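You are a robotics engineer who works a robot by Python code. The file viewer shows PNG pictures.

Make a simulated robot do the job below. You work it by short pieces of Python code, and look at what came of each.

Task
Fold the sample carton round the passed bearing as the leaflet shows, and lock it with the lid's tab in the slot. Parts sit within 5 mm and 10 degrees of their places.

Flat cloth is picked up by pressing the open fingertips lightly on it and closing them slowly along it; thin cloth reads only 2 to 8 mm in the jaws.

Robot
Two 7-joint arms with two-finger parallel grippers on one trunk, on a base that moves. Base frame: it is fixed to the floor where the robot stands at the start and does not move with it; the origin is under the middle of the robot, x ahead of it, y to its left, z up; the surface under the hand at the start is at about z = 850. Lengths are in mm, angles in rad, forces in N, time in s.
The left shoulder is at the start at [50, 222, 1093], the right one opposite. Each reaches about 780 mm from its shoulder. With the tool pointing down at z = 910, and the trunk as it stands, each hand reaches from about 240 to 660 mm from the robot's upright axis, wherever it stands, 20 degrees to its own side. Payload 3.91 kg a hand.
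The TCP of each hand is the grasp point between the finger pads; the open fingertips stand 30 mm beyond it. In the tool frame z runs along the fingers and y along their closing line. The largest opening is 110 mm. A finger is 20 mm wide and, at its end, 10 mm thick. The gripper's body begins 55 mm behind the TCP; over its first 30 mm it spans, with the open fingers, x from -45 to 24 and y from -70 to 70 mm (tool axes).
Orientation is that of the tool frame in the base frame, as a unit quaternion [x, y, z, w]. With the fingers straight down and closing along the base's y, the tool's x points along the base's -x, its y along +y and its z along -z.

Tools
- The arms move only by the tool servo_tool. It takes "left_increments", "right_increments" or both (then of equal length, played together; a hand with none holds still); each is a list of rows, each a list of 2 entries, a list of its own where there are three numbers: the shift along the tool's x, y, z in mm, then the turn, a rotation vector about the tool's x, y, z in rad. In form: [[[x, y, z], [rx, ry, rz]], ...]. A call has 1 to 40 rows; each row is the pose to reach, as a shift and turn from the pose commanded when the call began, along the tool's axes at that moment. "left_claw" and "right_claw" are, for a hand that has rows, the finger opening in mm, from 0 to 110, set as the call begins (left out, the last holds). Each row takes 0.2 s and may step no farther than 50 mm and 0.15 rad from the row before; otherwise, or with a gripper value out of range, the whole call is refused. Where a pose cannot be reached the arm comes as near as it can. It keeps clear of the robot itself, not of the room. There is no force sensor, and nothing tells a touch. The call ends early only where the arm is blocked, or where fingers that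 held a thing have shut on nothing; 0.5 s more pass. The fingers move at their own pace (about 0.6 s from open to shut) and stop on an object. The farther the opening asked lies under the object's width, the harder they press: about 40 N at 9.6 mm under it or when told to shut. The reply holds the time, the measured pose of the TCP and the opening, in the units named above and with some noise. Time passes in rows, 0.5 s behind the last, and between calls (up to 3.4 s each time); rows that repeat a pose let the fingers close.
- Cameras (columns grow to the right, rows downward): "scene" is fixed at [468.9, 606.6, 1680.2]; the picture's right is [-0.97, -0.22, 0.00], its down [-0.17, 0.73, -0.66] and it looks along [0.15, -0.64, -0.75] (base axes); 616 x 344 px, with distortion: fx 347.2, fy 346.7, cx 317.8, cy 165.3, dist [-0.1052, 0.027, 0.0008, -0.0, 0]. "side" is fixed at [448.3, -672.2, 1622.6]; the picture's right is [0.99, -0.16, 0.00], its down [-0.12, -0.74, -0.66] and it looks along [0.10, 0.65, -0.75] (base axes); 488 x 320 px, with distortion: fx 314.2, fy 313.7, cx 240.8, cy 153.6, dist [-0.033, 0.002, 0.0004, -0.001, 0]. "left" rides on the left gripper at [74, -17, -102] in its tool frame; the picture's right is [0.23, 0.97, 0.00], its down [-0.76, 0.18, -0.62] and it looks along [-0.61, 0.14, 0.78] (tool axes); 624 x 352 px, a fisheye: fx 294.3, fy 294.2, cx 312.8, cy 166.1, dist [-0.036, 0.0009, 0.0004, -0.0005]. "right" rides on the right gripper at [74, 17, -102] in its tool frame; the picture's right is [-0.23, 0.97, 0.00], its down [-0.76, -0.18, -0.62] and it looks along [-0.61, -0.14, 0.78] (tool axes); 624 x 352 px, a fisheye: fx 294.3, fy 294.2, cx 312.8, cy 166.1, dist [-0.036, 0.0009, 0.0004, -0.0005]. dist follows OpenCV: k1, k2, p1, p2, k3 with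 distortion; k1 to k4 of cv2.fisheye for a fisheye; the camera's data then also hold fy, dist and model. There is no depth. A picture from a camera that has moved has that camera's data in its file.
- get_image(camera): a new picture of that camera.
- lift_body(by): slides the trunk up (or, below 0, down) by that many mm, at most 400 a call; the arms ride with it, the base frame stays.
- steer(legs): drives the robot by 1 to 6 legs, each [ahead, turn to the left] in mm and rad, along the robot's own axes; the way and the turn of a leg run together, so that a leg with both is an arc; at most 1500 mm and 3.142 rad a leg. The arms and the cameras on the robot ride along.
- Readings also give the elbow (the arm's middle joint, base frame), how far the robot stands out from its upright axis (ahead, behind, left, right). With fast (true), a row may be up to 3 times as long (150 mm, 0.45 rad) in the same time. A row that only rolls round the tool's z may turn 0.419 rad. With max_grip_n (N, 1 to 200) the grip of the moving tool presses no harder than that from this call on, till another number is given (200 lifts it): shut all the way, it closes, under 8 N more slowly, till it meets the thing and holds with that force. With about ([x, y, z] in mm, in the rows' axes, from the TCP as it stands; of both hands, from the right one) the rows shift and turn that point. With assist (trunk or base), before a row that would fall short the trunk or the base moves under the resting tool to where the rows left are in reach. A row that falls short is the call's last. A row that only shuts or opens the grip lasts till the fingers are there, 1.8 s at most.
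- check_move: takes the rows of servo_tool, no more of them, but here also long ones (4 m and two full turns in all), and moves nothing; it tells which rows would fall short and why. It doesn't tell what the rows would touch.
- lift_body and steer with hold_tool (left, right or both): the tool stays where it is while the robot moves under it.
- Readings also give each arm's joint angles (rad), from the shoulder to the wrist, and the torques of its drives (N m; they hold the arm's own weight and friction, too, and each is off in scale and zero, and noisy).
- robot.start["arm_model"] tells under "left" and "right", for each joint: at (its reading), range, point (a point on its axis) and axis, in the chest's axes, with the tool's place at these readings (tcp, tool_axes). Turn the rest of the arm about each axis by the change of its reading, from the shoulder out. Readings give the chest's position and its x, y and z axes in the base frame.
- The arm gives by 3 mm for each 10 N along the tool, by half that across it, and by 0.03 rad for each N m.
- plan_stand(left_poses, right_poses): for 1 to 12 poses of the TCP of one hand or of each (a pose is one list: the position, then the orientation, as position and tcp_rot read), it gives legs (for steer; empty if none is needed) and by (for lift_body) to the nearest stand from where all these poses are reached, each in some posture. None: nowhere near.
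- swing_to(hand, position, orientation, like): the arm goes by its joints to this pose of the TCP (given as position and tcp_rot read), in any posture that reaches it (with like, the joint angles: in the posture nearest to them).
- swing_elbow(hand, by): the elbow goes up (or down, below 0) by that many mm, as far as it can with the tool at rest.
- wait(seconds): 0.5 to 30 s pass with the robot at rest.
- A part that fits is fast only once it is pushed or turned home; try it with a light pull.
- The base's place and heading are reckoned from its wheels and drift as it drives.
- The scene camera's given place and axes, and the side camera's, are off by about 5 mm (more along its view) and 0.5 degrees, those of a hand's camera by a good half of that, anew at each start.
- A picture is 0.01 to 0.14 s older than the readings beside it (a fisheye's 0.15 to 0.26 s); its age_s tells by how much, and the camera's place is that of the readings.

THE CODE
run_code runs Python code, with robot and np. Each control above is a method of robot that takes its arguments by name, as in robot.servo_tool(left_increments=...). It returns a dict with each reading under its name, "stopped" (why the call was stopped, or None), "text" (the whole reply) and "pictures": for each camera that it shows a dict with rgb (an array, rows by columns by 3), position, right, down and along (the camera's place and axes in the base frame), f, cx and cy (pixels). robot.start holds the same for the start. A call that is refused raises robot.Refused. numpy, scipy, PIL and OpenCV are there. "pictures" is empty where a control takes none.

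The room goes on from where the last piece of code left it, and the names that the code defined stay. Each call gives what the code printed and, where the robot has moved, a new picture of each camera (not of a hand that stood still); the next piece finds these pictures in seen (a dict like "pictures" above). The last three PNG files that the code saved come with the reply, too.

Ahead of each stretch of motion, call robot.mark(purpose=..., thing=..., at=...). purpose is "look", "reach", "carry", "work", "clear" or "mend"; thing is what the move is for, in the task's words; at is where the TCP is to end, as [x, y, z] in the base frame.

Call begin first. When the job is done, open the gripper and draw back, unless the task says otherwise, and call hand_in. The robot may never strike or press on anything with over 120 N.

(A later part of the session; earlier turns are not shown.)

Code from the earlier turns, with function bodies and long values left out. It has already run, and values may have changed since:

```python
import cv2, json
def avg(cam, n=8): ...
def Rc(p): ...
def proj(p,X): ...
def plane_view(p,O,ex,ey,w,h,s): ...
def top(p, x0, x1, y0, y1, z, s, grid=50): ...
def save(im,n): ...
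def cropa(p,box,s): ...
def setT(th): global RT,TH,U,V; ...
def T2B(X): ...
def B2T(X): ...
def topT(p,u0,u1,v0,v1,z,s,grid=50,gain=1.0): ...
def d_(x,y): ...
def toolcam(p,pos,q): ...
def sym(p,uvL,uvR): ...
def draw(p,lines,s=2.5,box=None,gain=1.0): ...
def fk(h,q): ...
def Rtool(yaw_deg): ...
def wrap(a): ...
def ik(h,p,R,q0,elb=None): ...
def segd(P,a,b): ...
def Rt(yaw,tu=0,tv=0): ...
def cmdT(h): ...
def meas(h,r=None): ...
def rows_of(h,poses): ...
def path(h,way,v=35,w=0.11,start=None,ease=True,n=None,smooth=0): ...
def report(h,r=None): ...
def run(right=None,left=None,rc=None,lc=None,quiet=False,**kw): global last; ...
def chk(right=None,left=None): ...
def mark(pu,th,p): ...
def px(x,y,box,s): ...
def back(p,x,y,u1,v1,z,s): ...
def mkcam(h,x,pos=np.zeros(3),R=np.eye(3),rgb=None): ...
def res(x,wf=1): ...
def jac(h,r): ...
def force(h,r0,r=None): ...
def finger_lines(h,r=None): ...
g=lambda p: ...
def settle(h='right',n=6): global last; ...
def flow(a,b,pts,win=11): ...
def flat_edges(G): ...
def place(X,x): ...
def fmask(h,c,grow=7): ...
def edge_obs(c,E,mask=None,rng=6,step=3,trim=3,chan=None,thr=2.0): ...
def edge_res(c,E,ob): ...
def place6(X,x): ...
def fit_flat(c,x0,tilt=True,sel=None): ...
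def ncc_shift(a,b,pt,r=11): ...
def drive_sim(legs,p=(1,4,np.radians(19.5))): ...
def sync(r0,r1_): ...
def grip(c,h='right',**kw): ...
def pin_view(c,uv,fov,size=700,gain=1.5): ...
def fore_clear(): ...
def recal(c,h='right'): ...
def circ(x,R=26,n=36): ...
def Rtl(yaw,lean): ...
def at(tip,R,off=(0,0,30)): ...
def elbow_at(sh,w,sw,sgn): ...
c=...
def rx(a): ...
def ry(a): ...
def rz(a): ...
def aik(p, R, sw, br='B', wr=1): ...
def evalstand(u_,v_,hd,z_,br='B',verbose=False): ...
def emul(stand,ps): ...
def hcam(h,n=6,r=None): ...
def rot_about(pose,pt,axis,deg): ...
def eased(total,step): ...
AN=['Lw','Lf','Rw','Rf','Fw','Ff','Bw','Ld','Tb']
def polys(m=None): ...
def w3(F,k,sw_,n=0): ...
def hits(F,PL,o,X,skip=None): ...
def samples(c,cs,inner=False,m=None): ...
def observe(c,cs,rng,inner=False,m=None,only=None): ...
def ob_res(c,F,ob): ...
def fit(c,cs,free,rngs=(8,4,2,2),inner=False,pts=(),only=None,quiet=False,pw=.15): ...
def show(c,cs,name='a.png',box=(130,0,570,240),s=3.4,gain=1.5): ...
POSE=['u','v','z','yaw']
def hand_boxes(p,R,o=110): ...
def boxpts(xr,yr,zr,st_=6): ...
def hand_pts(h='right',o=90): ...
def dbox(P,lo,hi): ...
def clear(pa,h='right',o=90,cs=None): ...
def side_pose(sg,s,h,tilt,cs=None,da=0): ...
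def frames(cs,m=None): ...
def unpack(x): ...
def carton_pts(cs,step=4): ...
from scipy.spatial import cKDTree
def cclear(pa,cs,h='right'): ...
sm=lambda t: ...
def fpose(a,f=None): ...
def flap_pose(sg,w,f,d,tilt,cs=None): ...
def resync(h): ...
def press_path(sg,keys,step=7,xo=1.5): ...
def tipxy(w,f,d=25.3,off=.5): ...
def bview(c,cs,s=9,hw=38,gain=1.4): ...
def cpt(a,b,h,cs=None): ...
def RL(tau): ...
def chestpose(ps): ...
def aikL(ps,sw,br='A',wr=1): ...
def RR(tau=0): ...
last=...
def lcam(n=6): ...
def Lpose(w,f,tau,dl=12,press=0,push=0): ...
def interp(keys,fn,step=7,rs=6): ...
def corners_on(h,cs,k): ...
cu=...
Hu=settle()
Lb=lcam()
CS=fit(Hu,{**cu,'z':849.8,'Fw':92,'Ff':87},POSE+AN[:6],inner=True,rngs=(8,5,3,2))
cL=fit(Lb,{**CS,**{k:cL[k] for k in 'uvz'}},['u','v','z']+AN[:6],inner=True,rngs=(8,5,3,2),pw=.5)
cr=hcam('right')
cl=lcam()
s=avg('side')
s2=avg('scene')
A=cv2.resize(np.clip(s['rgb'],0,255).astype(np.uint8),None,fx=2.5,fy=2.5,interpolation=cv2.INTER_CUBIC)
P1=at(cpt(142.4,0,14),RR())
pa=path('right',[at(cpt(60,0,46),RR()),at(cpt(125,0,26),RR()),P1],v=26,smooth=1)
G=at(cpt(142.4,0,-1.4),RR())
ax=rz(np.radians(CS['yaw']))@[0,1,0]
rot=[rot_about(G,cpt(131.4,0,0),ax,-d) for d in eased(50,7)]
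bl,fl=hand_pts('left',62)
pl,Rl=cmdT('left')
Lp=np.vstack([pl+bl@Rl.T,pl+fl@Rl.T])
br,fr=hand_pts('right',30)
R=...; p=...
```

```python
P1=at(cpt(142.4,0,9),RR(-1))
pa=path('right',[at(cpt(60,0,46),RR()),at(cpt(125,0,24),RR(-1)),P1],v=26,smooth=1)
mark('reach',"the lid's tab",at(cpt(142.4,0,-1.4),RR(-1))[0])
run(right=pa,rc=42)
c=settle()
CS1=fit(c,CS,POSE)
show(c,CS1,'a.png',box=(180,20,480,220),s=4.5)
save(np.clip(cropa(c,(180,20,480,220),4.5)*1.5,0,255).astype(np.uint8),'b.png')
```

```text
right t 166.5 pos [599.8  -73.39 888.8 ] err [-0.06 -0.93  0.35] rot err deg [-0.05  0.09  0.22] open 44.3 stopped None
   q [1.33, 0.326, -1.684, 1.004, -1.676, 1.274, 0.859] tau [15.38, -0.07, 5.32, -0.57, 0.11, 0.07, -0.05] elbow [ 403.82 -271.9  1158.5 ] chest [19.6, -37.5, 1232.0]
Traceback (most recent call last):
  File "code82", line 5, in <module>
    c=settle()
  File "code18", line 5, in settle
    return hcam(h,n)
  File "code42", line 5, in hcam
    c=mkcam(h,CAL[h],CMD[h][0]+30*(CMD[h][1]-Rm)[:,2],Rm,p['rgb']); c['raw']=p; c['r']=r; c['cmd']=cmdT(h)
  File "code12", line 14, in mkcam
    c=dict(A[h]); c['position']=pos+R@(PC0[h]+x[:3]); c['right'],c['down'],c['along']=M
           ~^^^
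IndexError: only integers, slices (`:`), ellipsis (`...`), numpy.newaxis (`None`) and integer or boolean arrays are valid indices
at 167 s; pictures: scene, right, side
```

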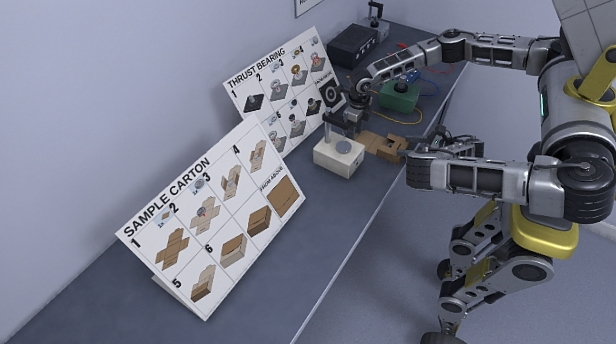

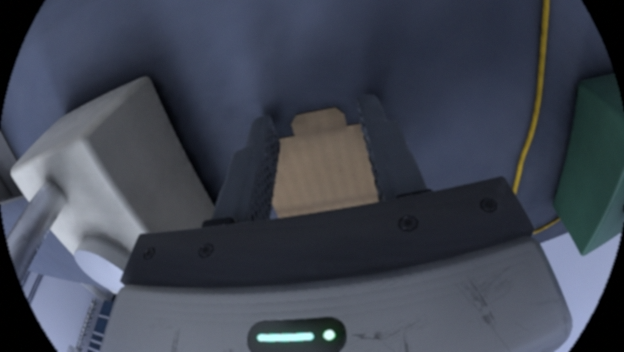

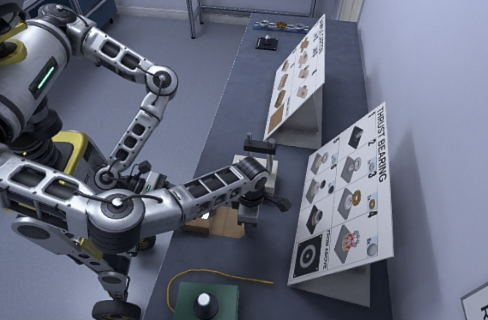

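```python
import types,dis
used={}
for n_,f_ in list(globals().items()):
    if isinstance(f_,types.FunctionType) and f_.__code__.co_filename.startswith('code'):
        st=[f_.__code__]
        while st:
            co=st.pop()
            for i_ in dis.get_instructions(co):
                if i_.opname=='LOAD_GLOBAL': used.setdefault(i_.argval,set()).add(n_)
            st+=[k for k in co.co_consts if isinstance(k,types.CodeType)]
print({k:sorted(v) for k,v in used.items() if k in globals() and not isinstance(globals()[k],(types.FunctionType,types.ModuleType,type))})
A={'right':cr['raw'],'left':cl['raw'],'side':s,'scene':s2}
c=hcam('right')
CS1=fit(c,CS,['u','v'],only=['Tb','Ld'])
bx=(230,60,410,180)
show(c,CS1,'a.png',box=bx,s=7)
save(np.clip(cropa(c,bx,7)*1.5,0,255).astype(np.uint8),'b.png')
```

```text
{'robot': ['chk', 'getp', 'mark', 'run', 'settle'], 'TH': ['Rtool', 'setT'], 'U': ['setT', 'topT'], 'V': ['setT', 'topT'], 'RT': ['B2T', 'T2B', 'chestpose', 'cmdT', 'emul', 'jac', 'meas', 'rows_of', 'run'], 'AM': ['fk', 'ik'], 'CMD': ['cmdT', 'hcam', 'resync', 'rows_of', 'run', 'sync'], 'last': ['chestpose', 'emul', 'finger_lines', 'force', 'fore_clear', 'hcam', 'meas', 'report', 'resync'], 'LOG': ['run'], 'RC0': ['hand_boxes', 'hand_pts', 'mkcam'], 'A': ['mkcam'], 'PC0': ['hand_boxes', 'hand_pts', 'mkcam'], 'FT': ['res'], 'OB': ['res'], 'keys': ['res'], 'CAL': ['fmask', 'hcam', 'recal'], 'VS': ['f', 'unpack'], 'obs': ['f'], 'G': ['GG', 'fit_flat'], 'gk': ['GG'], 'SCtop': ['fore_clear'], 'poses': ['evalstand'], 'rg': ['evalstand'], 'M_': ['flap_pose', 'frames', 'polys', 'samples', 'show', 'side_pose', 'tipxy', 'unpack'], 'AN': ['fit'], 'OBS': ['clear'], 'CS': ['Lpose', 'RL', 'RR', 'cpt', 'side_pose', 'tipxy'], 'mk': ['unpack'], 'POSE': ['unpack'], 'g0': ['fpose'], 'hp':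 ['fpose'], 'axu': ['fpose'], 'tot': ['fpose'], 'Sm': ['aikL'], 'OFFL': ['Lpose']}
u=458.1(0.1) v=-73.2(0.2) | n 18 med 0.15
at 167 s; pictures: a.png, b.png
```

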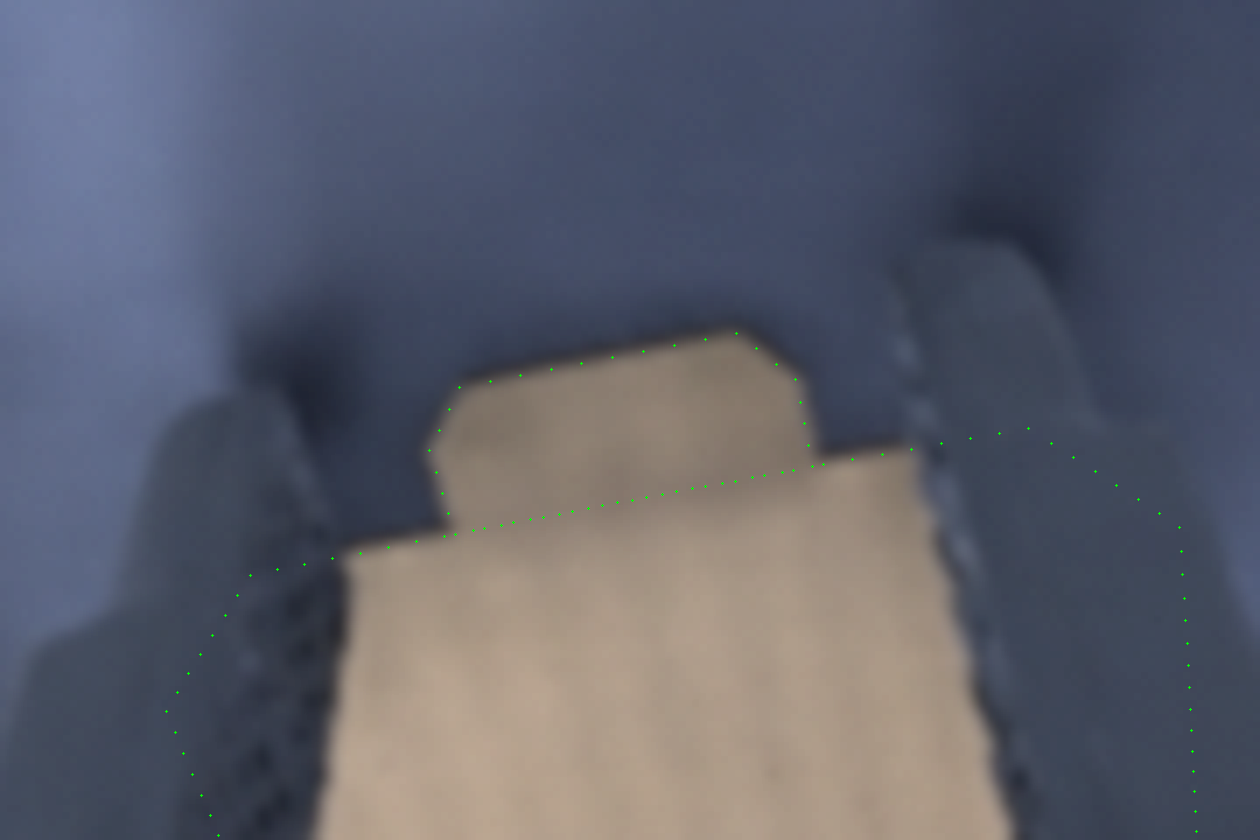

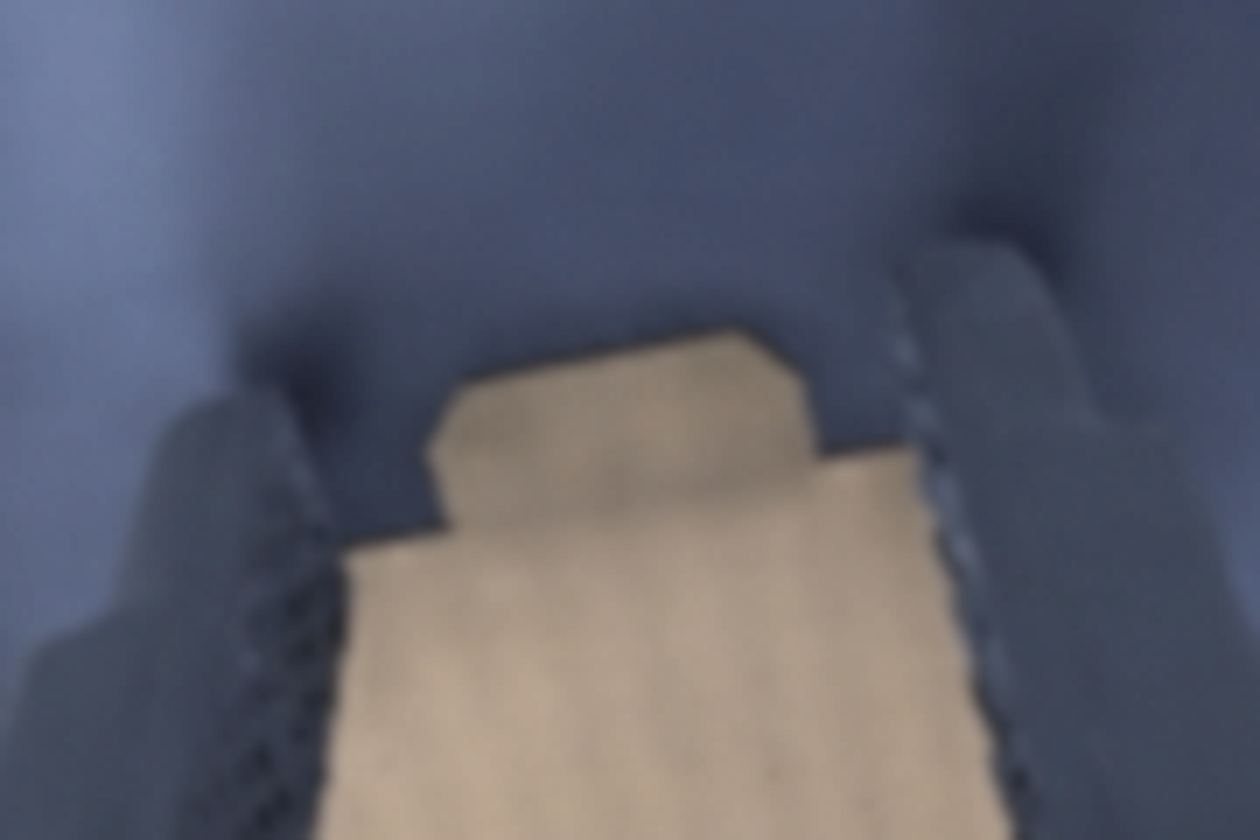

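```python
CT=dict(CS1)
GT=at(cpt(142.8,0,-1.5,CT),RR(-1))
run(right=path('right',[GT],v=5))
print(last['chest axes'] if 'chest axes' in last else [k for k in last if 'chest' in k])
c=settle(); report('right')
CS1=fit(c,CT,['u','v'],only=['Tb','Ld'])
show(c,CS1,'a.png',box=bx,s=7)
```

```text
right t 167.9 pos [600.81 -72.93 880.2 ] err [ 0.48 -0.84  2.25] rot err deg [-0.05  0.09  0.11] open 41.2 stopped None
   q [1.314, 0.312, -1.688, 0.976, -1.677, 1.262, 0.846] tau [14.65, -0.03, 4.54, -0.93, -0.19, -0.47, -0.11] elbow [ 405.02 -266.28 1154.7 ] chest [19.3, -37.3, 1232.1]
[[0.9841, -0.1774, 0.0009], [0.1774, 0.9841, -0.0002], [-0.0008, 0.0003, 1.0]]
right t 168.4 pos [600.81 -72.93 880.2 ] err [ 0.48 -0.84  2.25] rot err deg [-0.07  0.21  0.11] open 41.2 stopped None
   q [1.314, 0.311, -1.688, 0.974, -1.677, 1.264, 0.846] tau [15.29, -0.2, 4.33, -0.86, -0.15, -0.33, -0.04] elbow [ 405.02 -266.28 1154.7 ] chest [19.3, -37.3, 1232.0]
u=459.1(0.1) v=-73.4(0.1) | n 16 med 0.12
at 168 s; pictures: scene, right, side, a.png
```

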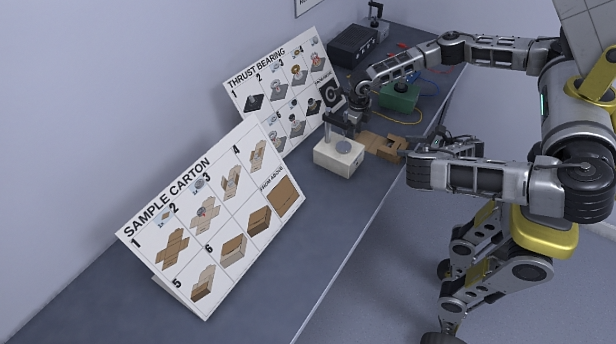

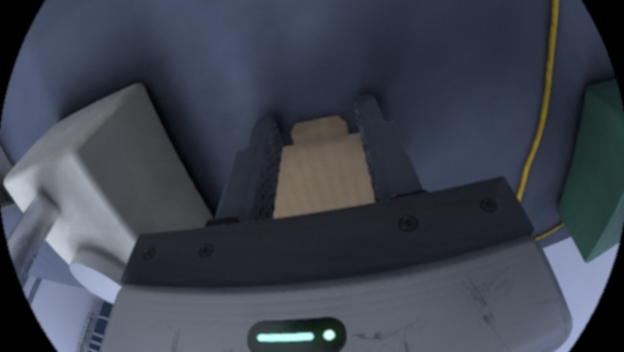

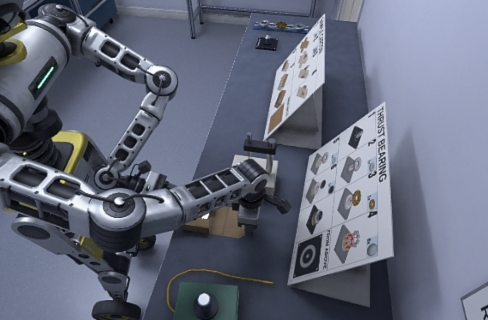

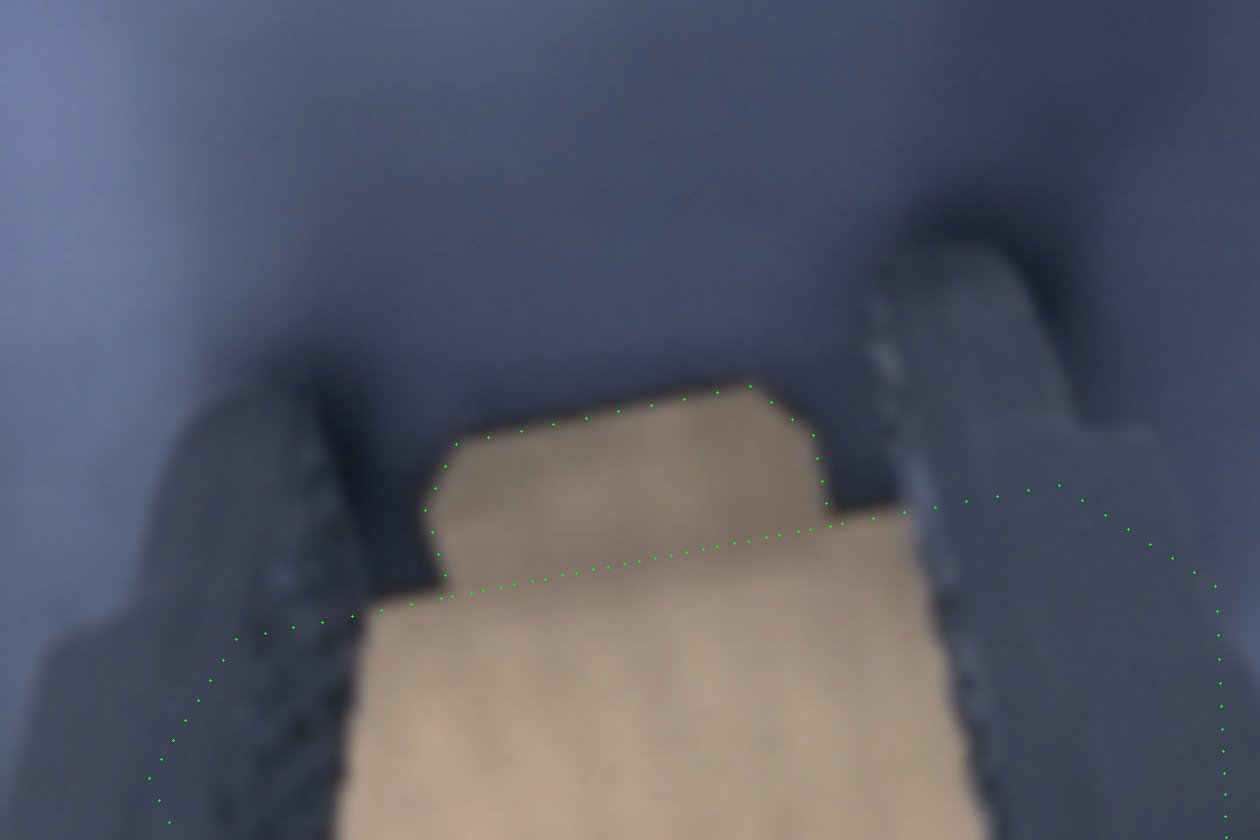

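```python
cl=lcam(10); c=hcam('right',10)
im1=np.clip(cropa(cl,(270,0,370,45),12)*1.7,0,255).astype(np.uint8)
save(im1,'a.png')
bx2=(255,85,385,165); im=np.clip((cropa(c,bx2,9.5)/255.)**.6*330,0,255).astype(np.uint8)
p_,R_=cmdT('right')
for sg in (-1,1):
    for x_ in (-10,10):
        for z_ in (30,25,20):
            uv=(proj(c,T2B(p_+R_@[x_,sg*41.2/2,z_]))-bx2[:2]+.5)*9.5-.5
            cv2.circle(im,(int(uv[0]),int(uv[1])),2,(255,0,0),-1)
save(im,'b.png')
```

```text
at 168 s; pictures: a.png, b.png
```

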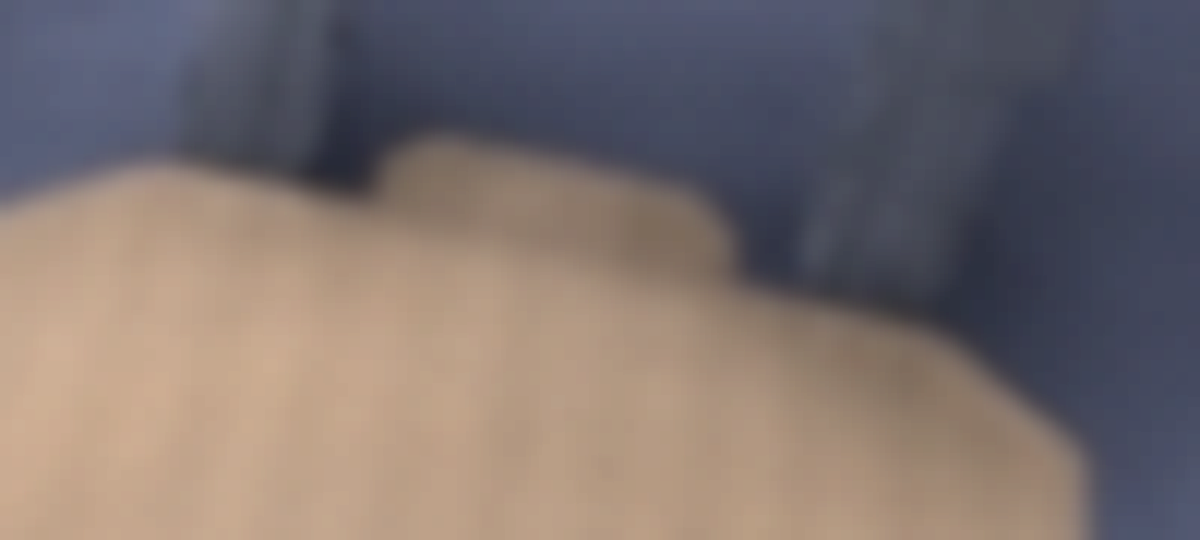

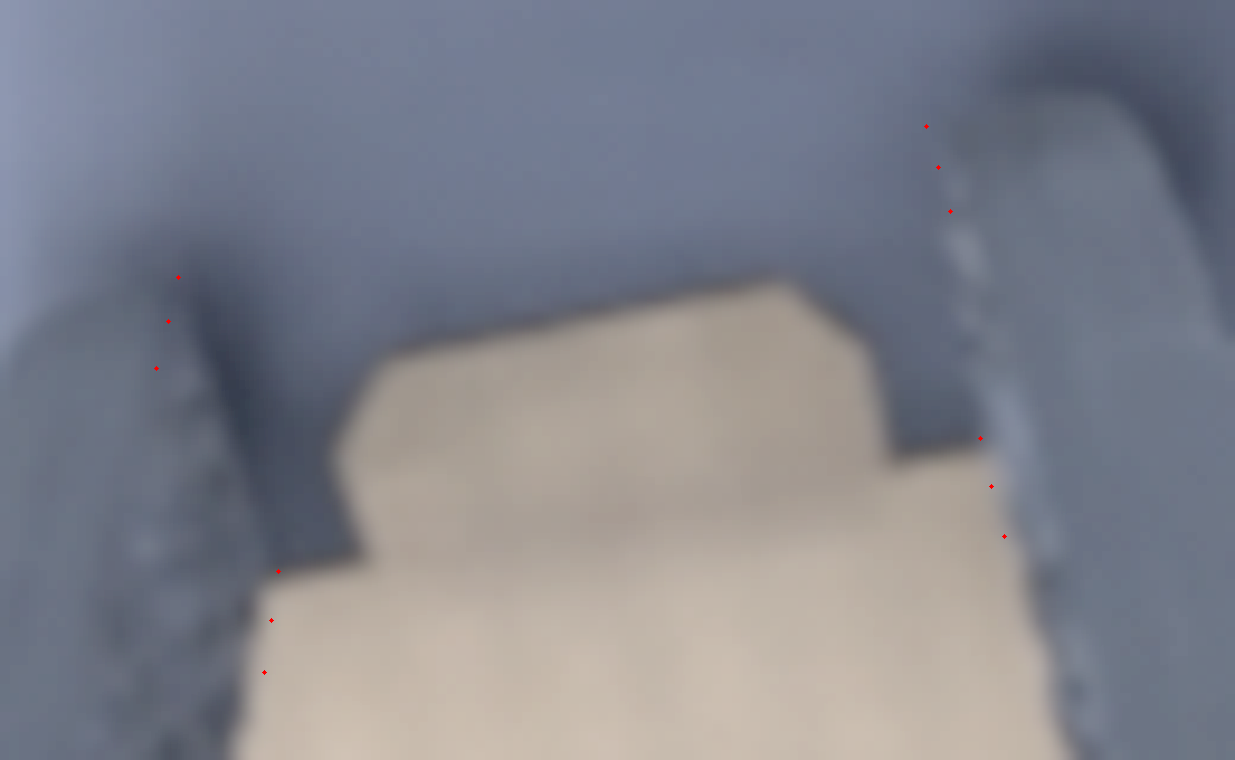

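```python
GA=at(cpt(142.8,0,-0.2,CT),RR(-1))
axv=rz(np.radians(CS['yaw']))@[0,1,0]; HT=cpt(131.1,0,0.2,CT)
mark('work',"the lid's tab",rot_about(GA,HT,axv,-44)[0])
run(right=[at(cpt(142.8,0,-1.1,CT),RR(-1))],rc=0,max_grip_n=14)
c=hcam('right')
save(np.clip((cropa(c,bx,7)/255.)**.7*330,0,255).astype(np.uint8),'a.png')
```

```text
right t 169.9 pos [601.25 -72.99 880.2 ] err [ 0.92 -0.89  1.85] rot err deg [-0.01 -0.13  0.11] open 29.1 stopped None
   q [1.314, 0.314, -1.688, 0.977, -1.681, 1.258, 0.85] tau [13.37, 0.42, 4.32, -0.63, 0.22, -0.16, 0.0] elbow [ 403.37 -267.92 1156.6 ] chest [19.4, -37.3, 1232.1]
at 170 s; pictures: scene, right, side, a.png
```

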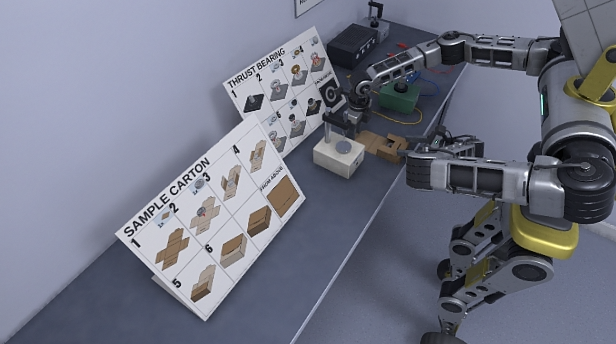

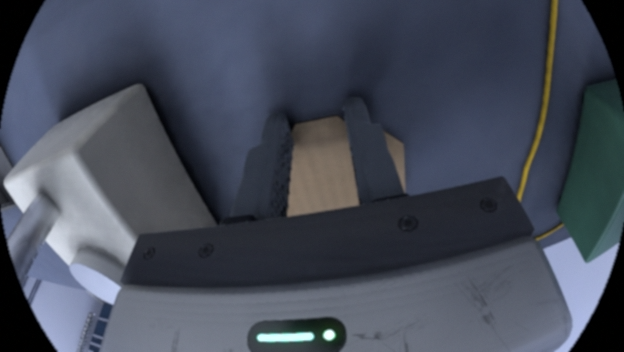

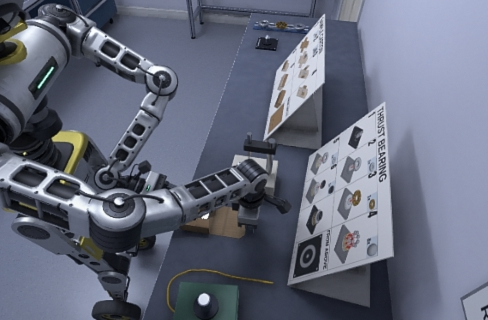

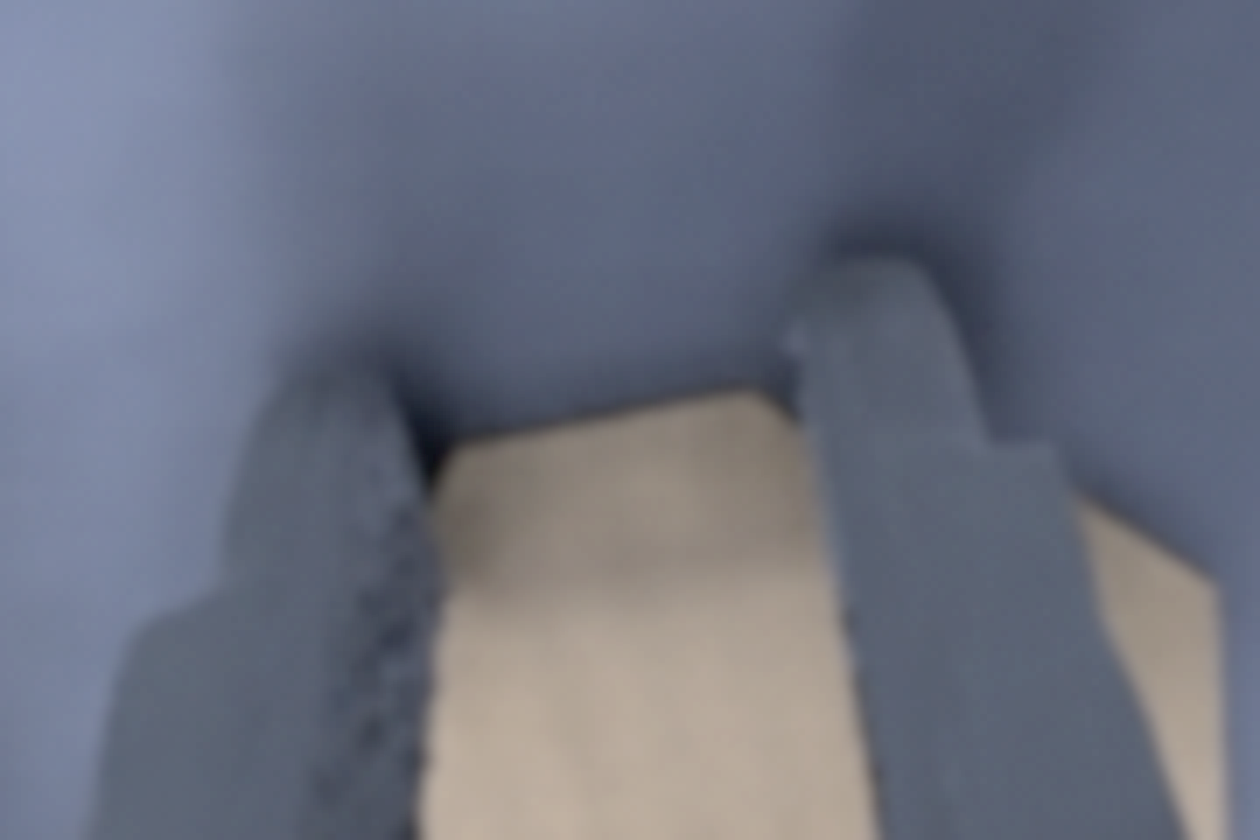

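```python
rot=[rot_about(GA,HT,axv,-d) for d in eased(44,5)]
cclear(rot,CS)
run(right=rot)
c=settle(); cl=lcam()
save(np.clip((cropa(c,bx,7)/255.)**.7*330,0,255).astype(np.uint8),'a.png')
sd=avg('side',10)
save(np.clip((cropa(sd,(170,170,290,250),10)/255.)**.7*330,0,255).astype(np.uint8),'b.png')
```

```text
body to carton 13.4
right t 172.2 pos [578.31 -72.3  879.4 ] err [ 1.67 -0.01  0.69] rot err deg [-0.03 -0.19 -0.07] open 28.9 stopped None
   q [1.274, 0.503, -1.922, 1.649, -2.777, 1.155, 1.817] tau [12.08, -0.55, 5.09, 1.56, -0.21, -0.04, 0.03] elbow [ 390.13 -322.79 1143.7 ] chest [19.3, -37.1, 1231.8]
at 173 s; pictures: scene, right, side, a.png, b.png
```

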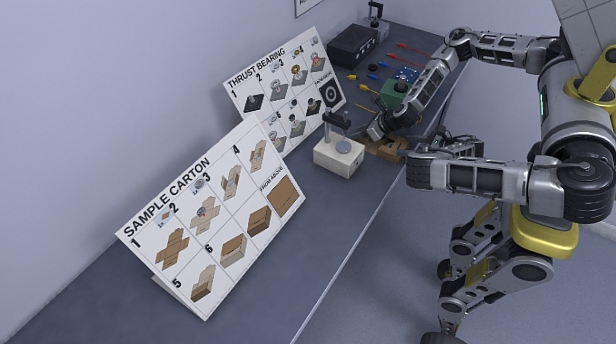

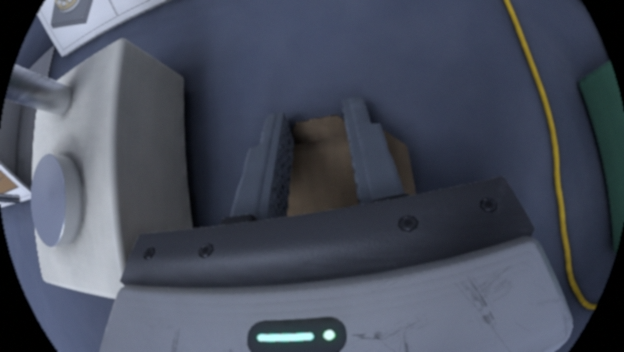

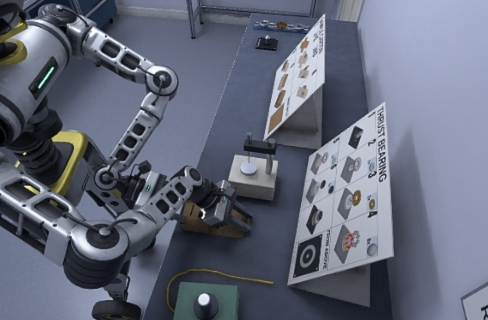

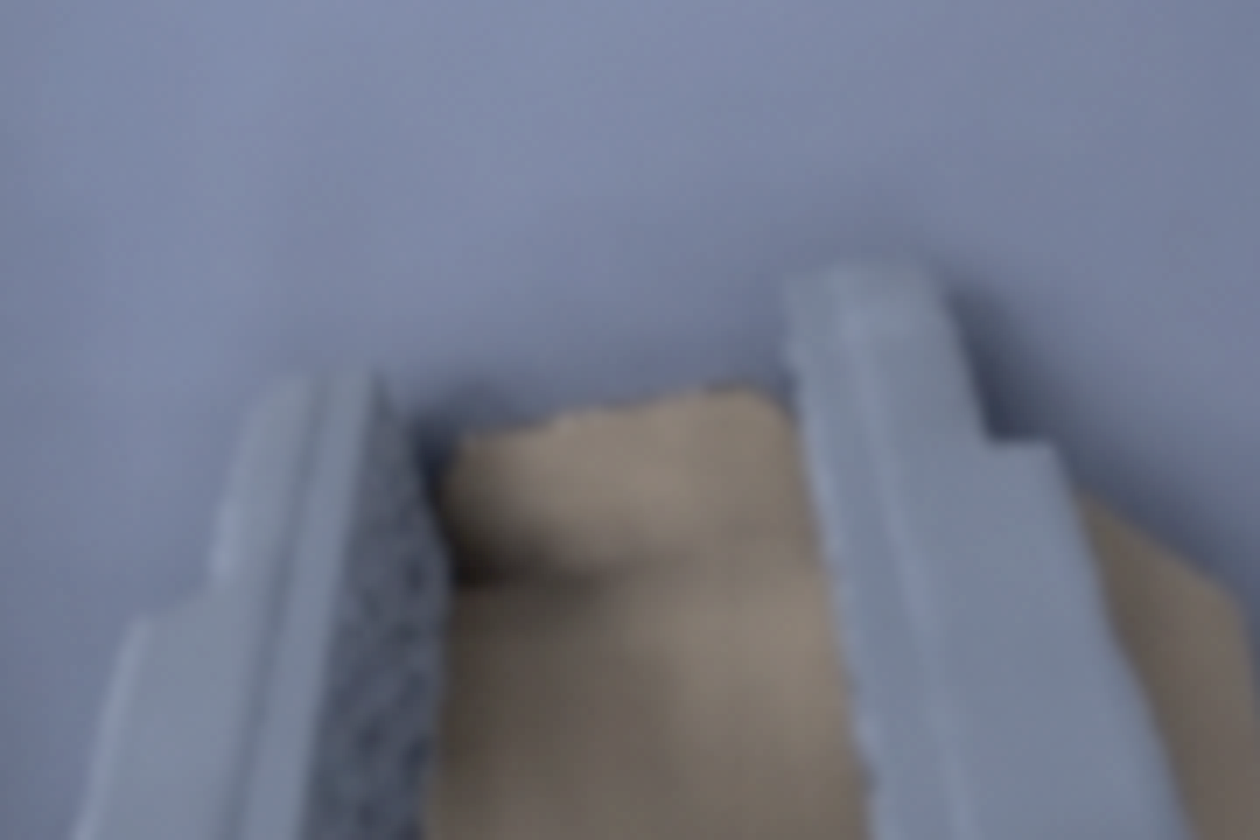

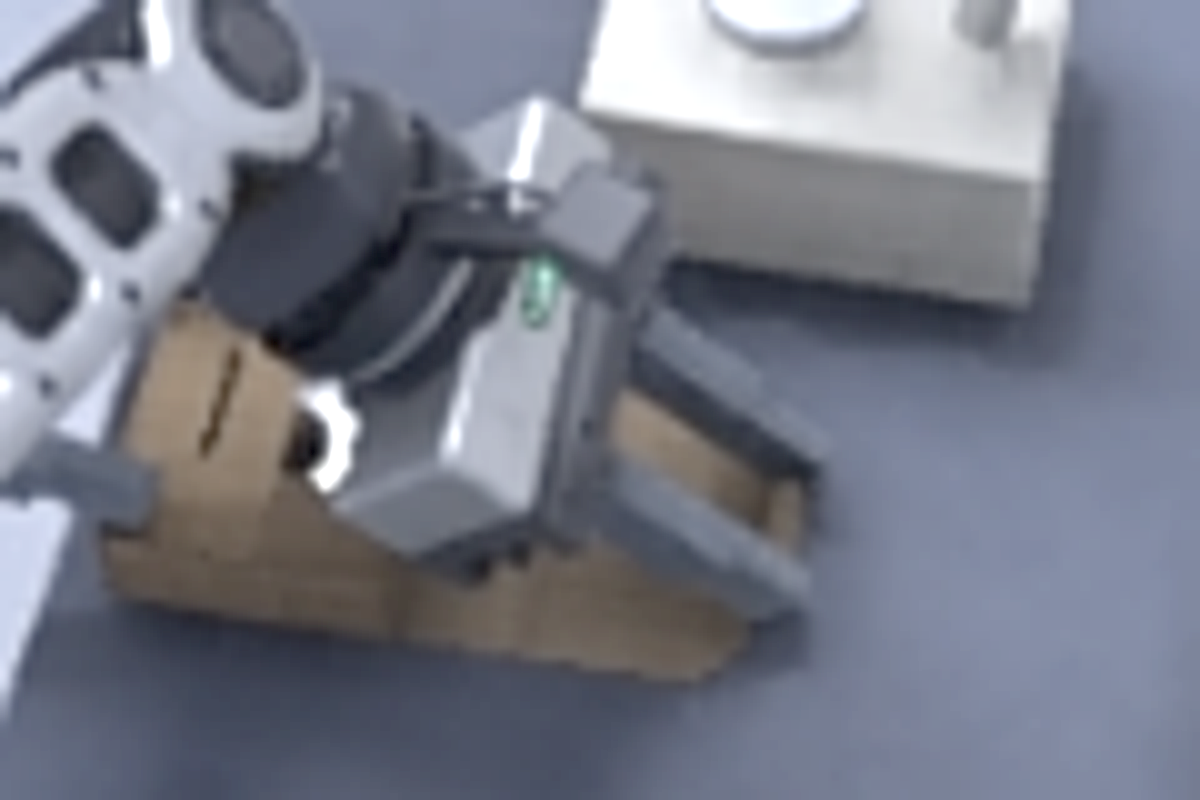

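```python
def corner(a,h,tau=0,b=0,cs=None): return at(cpt(a,b,h,cs or CT),RR(tau),(-10,0,30))
p_,R_=cmdT('right'); print(rz(-np.radians(CT['yaw']))@(p_+R_@[-10,0,30]-cpt(0,0,0,CT)))
pa=[cmdT('right')]*2+path('right',[corner(136,2.6,-38),corner(143,2.6,-19),corner(148,1.5,-2)],v=10,w=0.125)
clear(pa,o=36); cclear(pa,CS); print(len(pa))
mark('reach',"the lid's tab",pa[-1][0])
run(right=pa,rc=37)
c=settle(); cl=lcam(10)
CS1=fit(c,{**CT,'Tb':16.},['u','v','Tb'],only=['Tb','Ld'])
show(c,CS1,'a.png',box=bx,s=7)
cL1=fit(cl,{**cL,'Tb':16.},['Tb'],only=['Tb'],rngs=(3,2))
show(cl,cL1,'b.png',box=(250,0,390,70),s=9)
```

```text
[132.72   0.02   0.97]
body {'table': 36, 'white': 35, 'gauge': 66, 'green': 126, 'spindle': 157, 'TB': 76} fingers {'table': -0.7}
body to carton 13.4
10
right t 175.3 pos [615.98 -72.33 882.1 ] err [ 0.98 -0.35  0.81] rot err deg [0.19 0.32 0.  ] open 37.1 stopped None
   q [1.332, 0.278, -1.717, 0.89, -1.637, 1.237, 0.798] tau [15.84, -0.09, 4.65, -0.52, -0.01, -0.01, 0.02] elbow [ 405.91 -258.   1160.1 ] chest [19.2, -36.9, 1232.3]
u=459.0(0.3) v=-73.1(0.1) Tb=16.4(1.4) | n 15 med 0.03
Tb=11.0(1.3) | n 13 med 0.13
at 176 s; pictures: scene, right, side, a.png, b.png
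```

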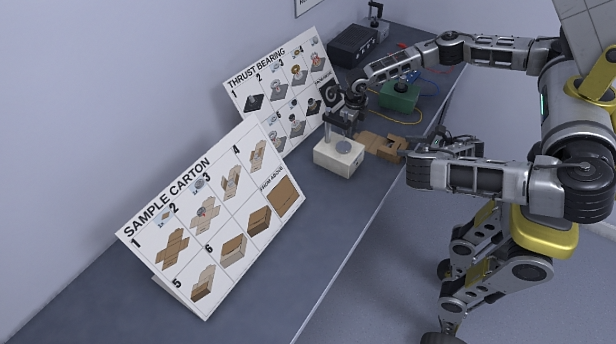

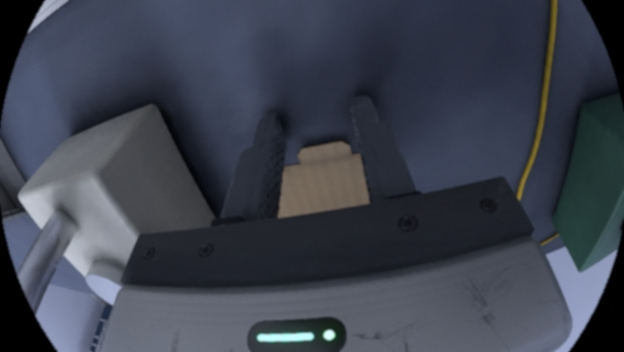

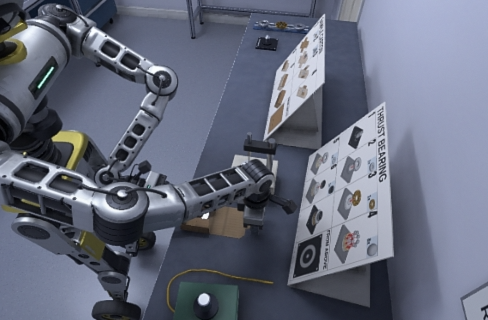

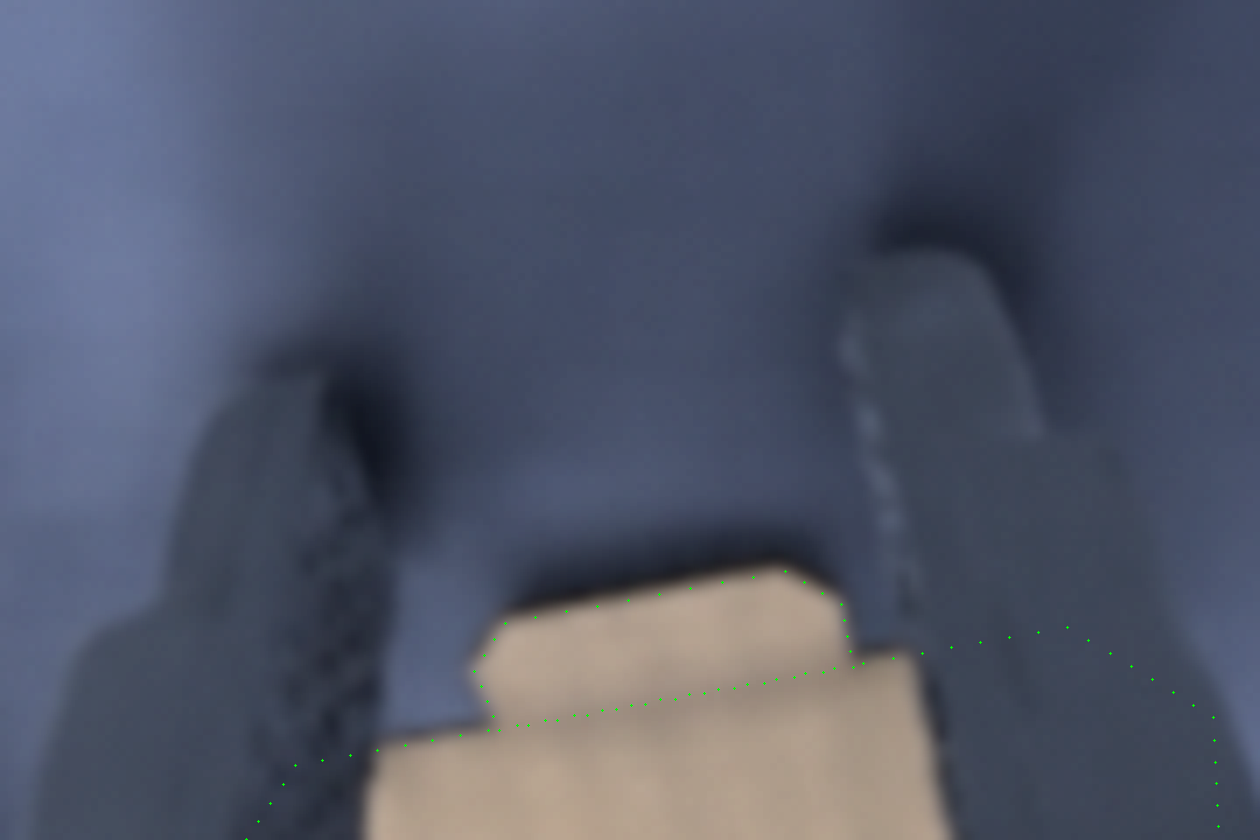

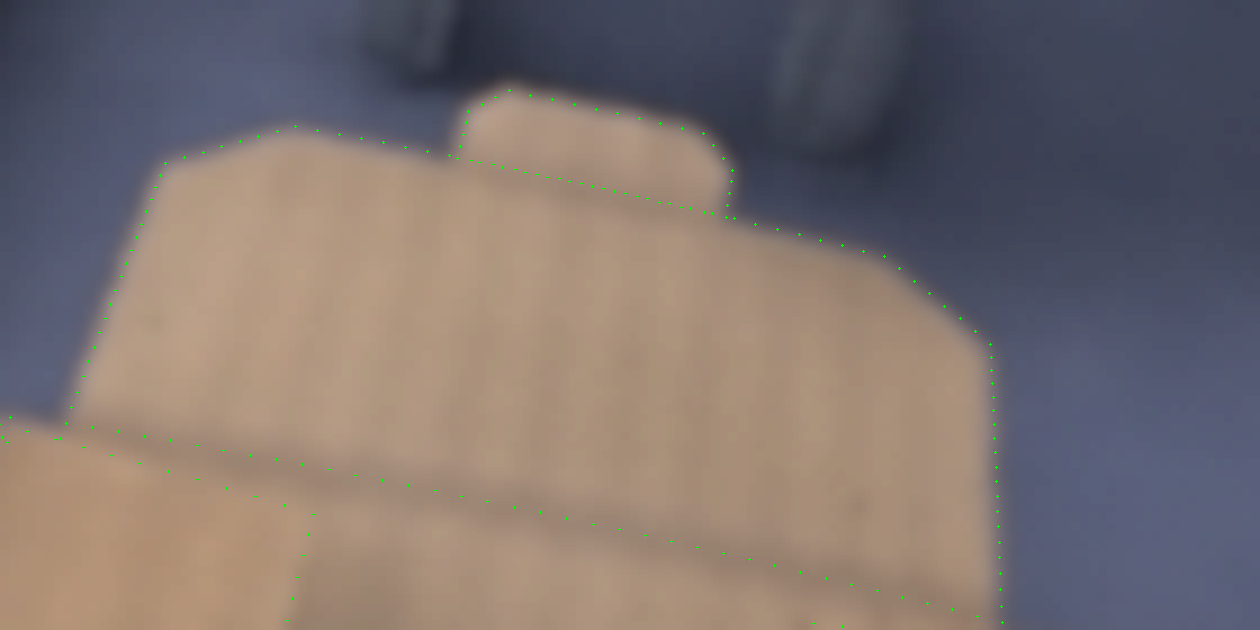

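```python
pts=[(148,1.3),(147.6,1.0),(147.2,.7),(146.6,.5),(145.2,.3),(143.5,.3),(142.8,2.0),(142.1,3.8),(140.1,6.8),(137.4,8.5),(134.2,9.0),(131.4,8.6)]
pa=[corner(a,h,-2) for a,h in pts]
mark('work',"the lid's tab",pa[-1][0])
run(right=pa,rc=2)
c=settle(); cl=lcam(10)
save(np.clip((cropa(c,(200,60,440,230),5)/255.)**.7*330,0,255).astype(np.uint8),'a.png')
show(cl,{**cL,'Tb':90.},'b.png',box=(210,0,430,130),s=6)
sd=avg('side',10)
save(np.clip((cropa(sd,(170,170,290,250),10)/255.)**.7*330,0,255).astype(np.uint8),'c.png')
```

```text
right t 180.5 pos [598.69 -71.45 888.6 ] err [0.29 0.68 0.21] rot err deg [ 0.04 -0.17  0.11] open 0.1 stopped None
   q [1.351, 0.339, -1.731, 1.044, -1.667, 1.239, 0.895] tau [14.53, 0.18, 4.87, -0.16, 0.15, 0.1, 0.03] elbow [ 405.1  -273.99 1165.7 ] chest [19.2, -37.0, 1232.2]
at 181 s; pictures: scene, right, side, a.png, b.png, c.png
```

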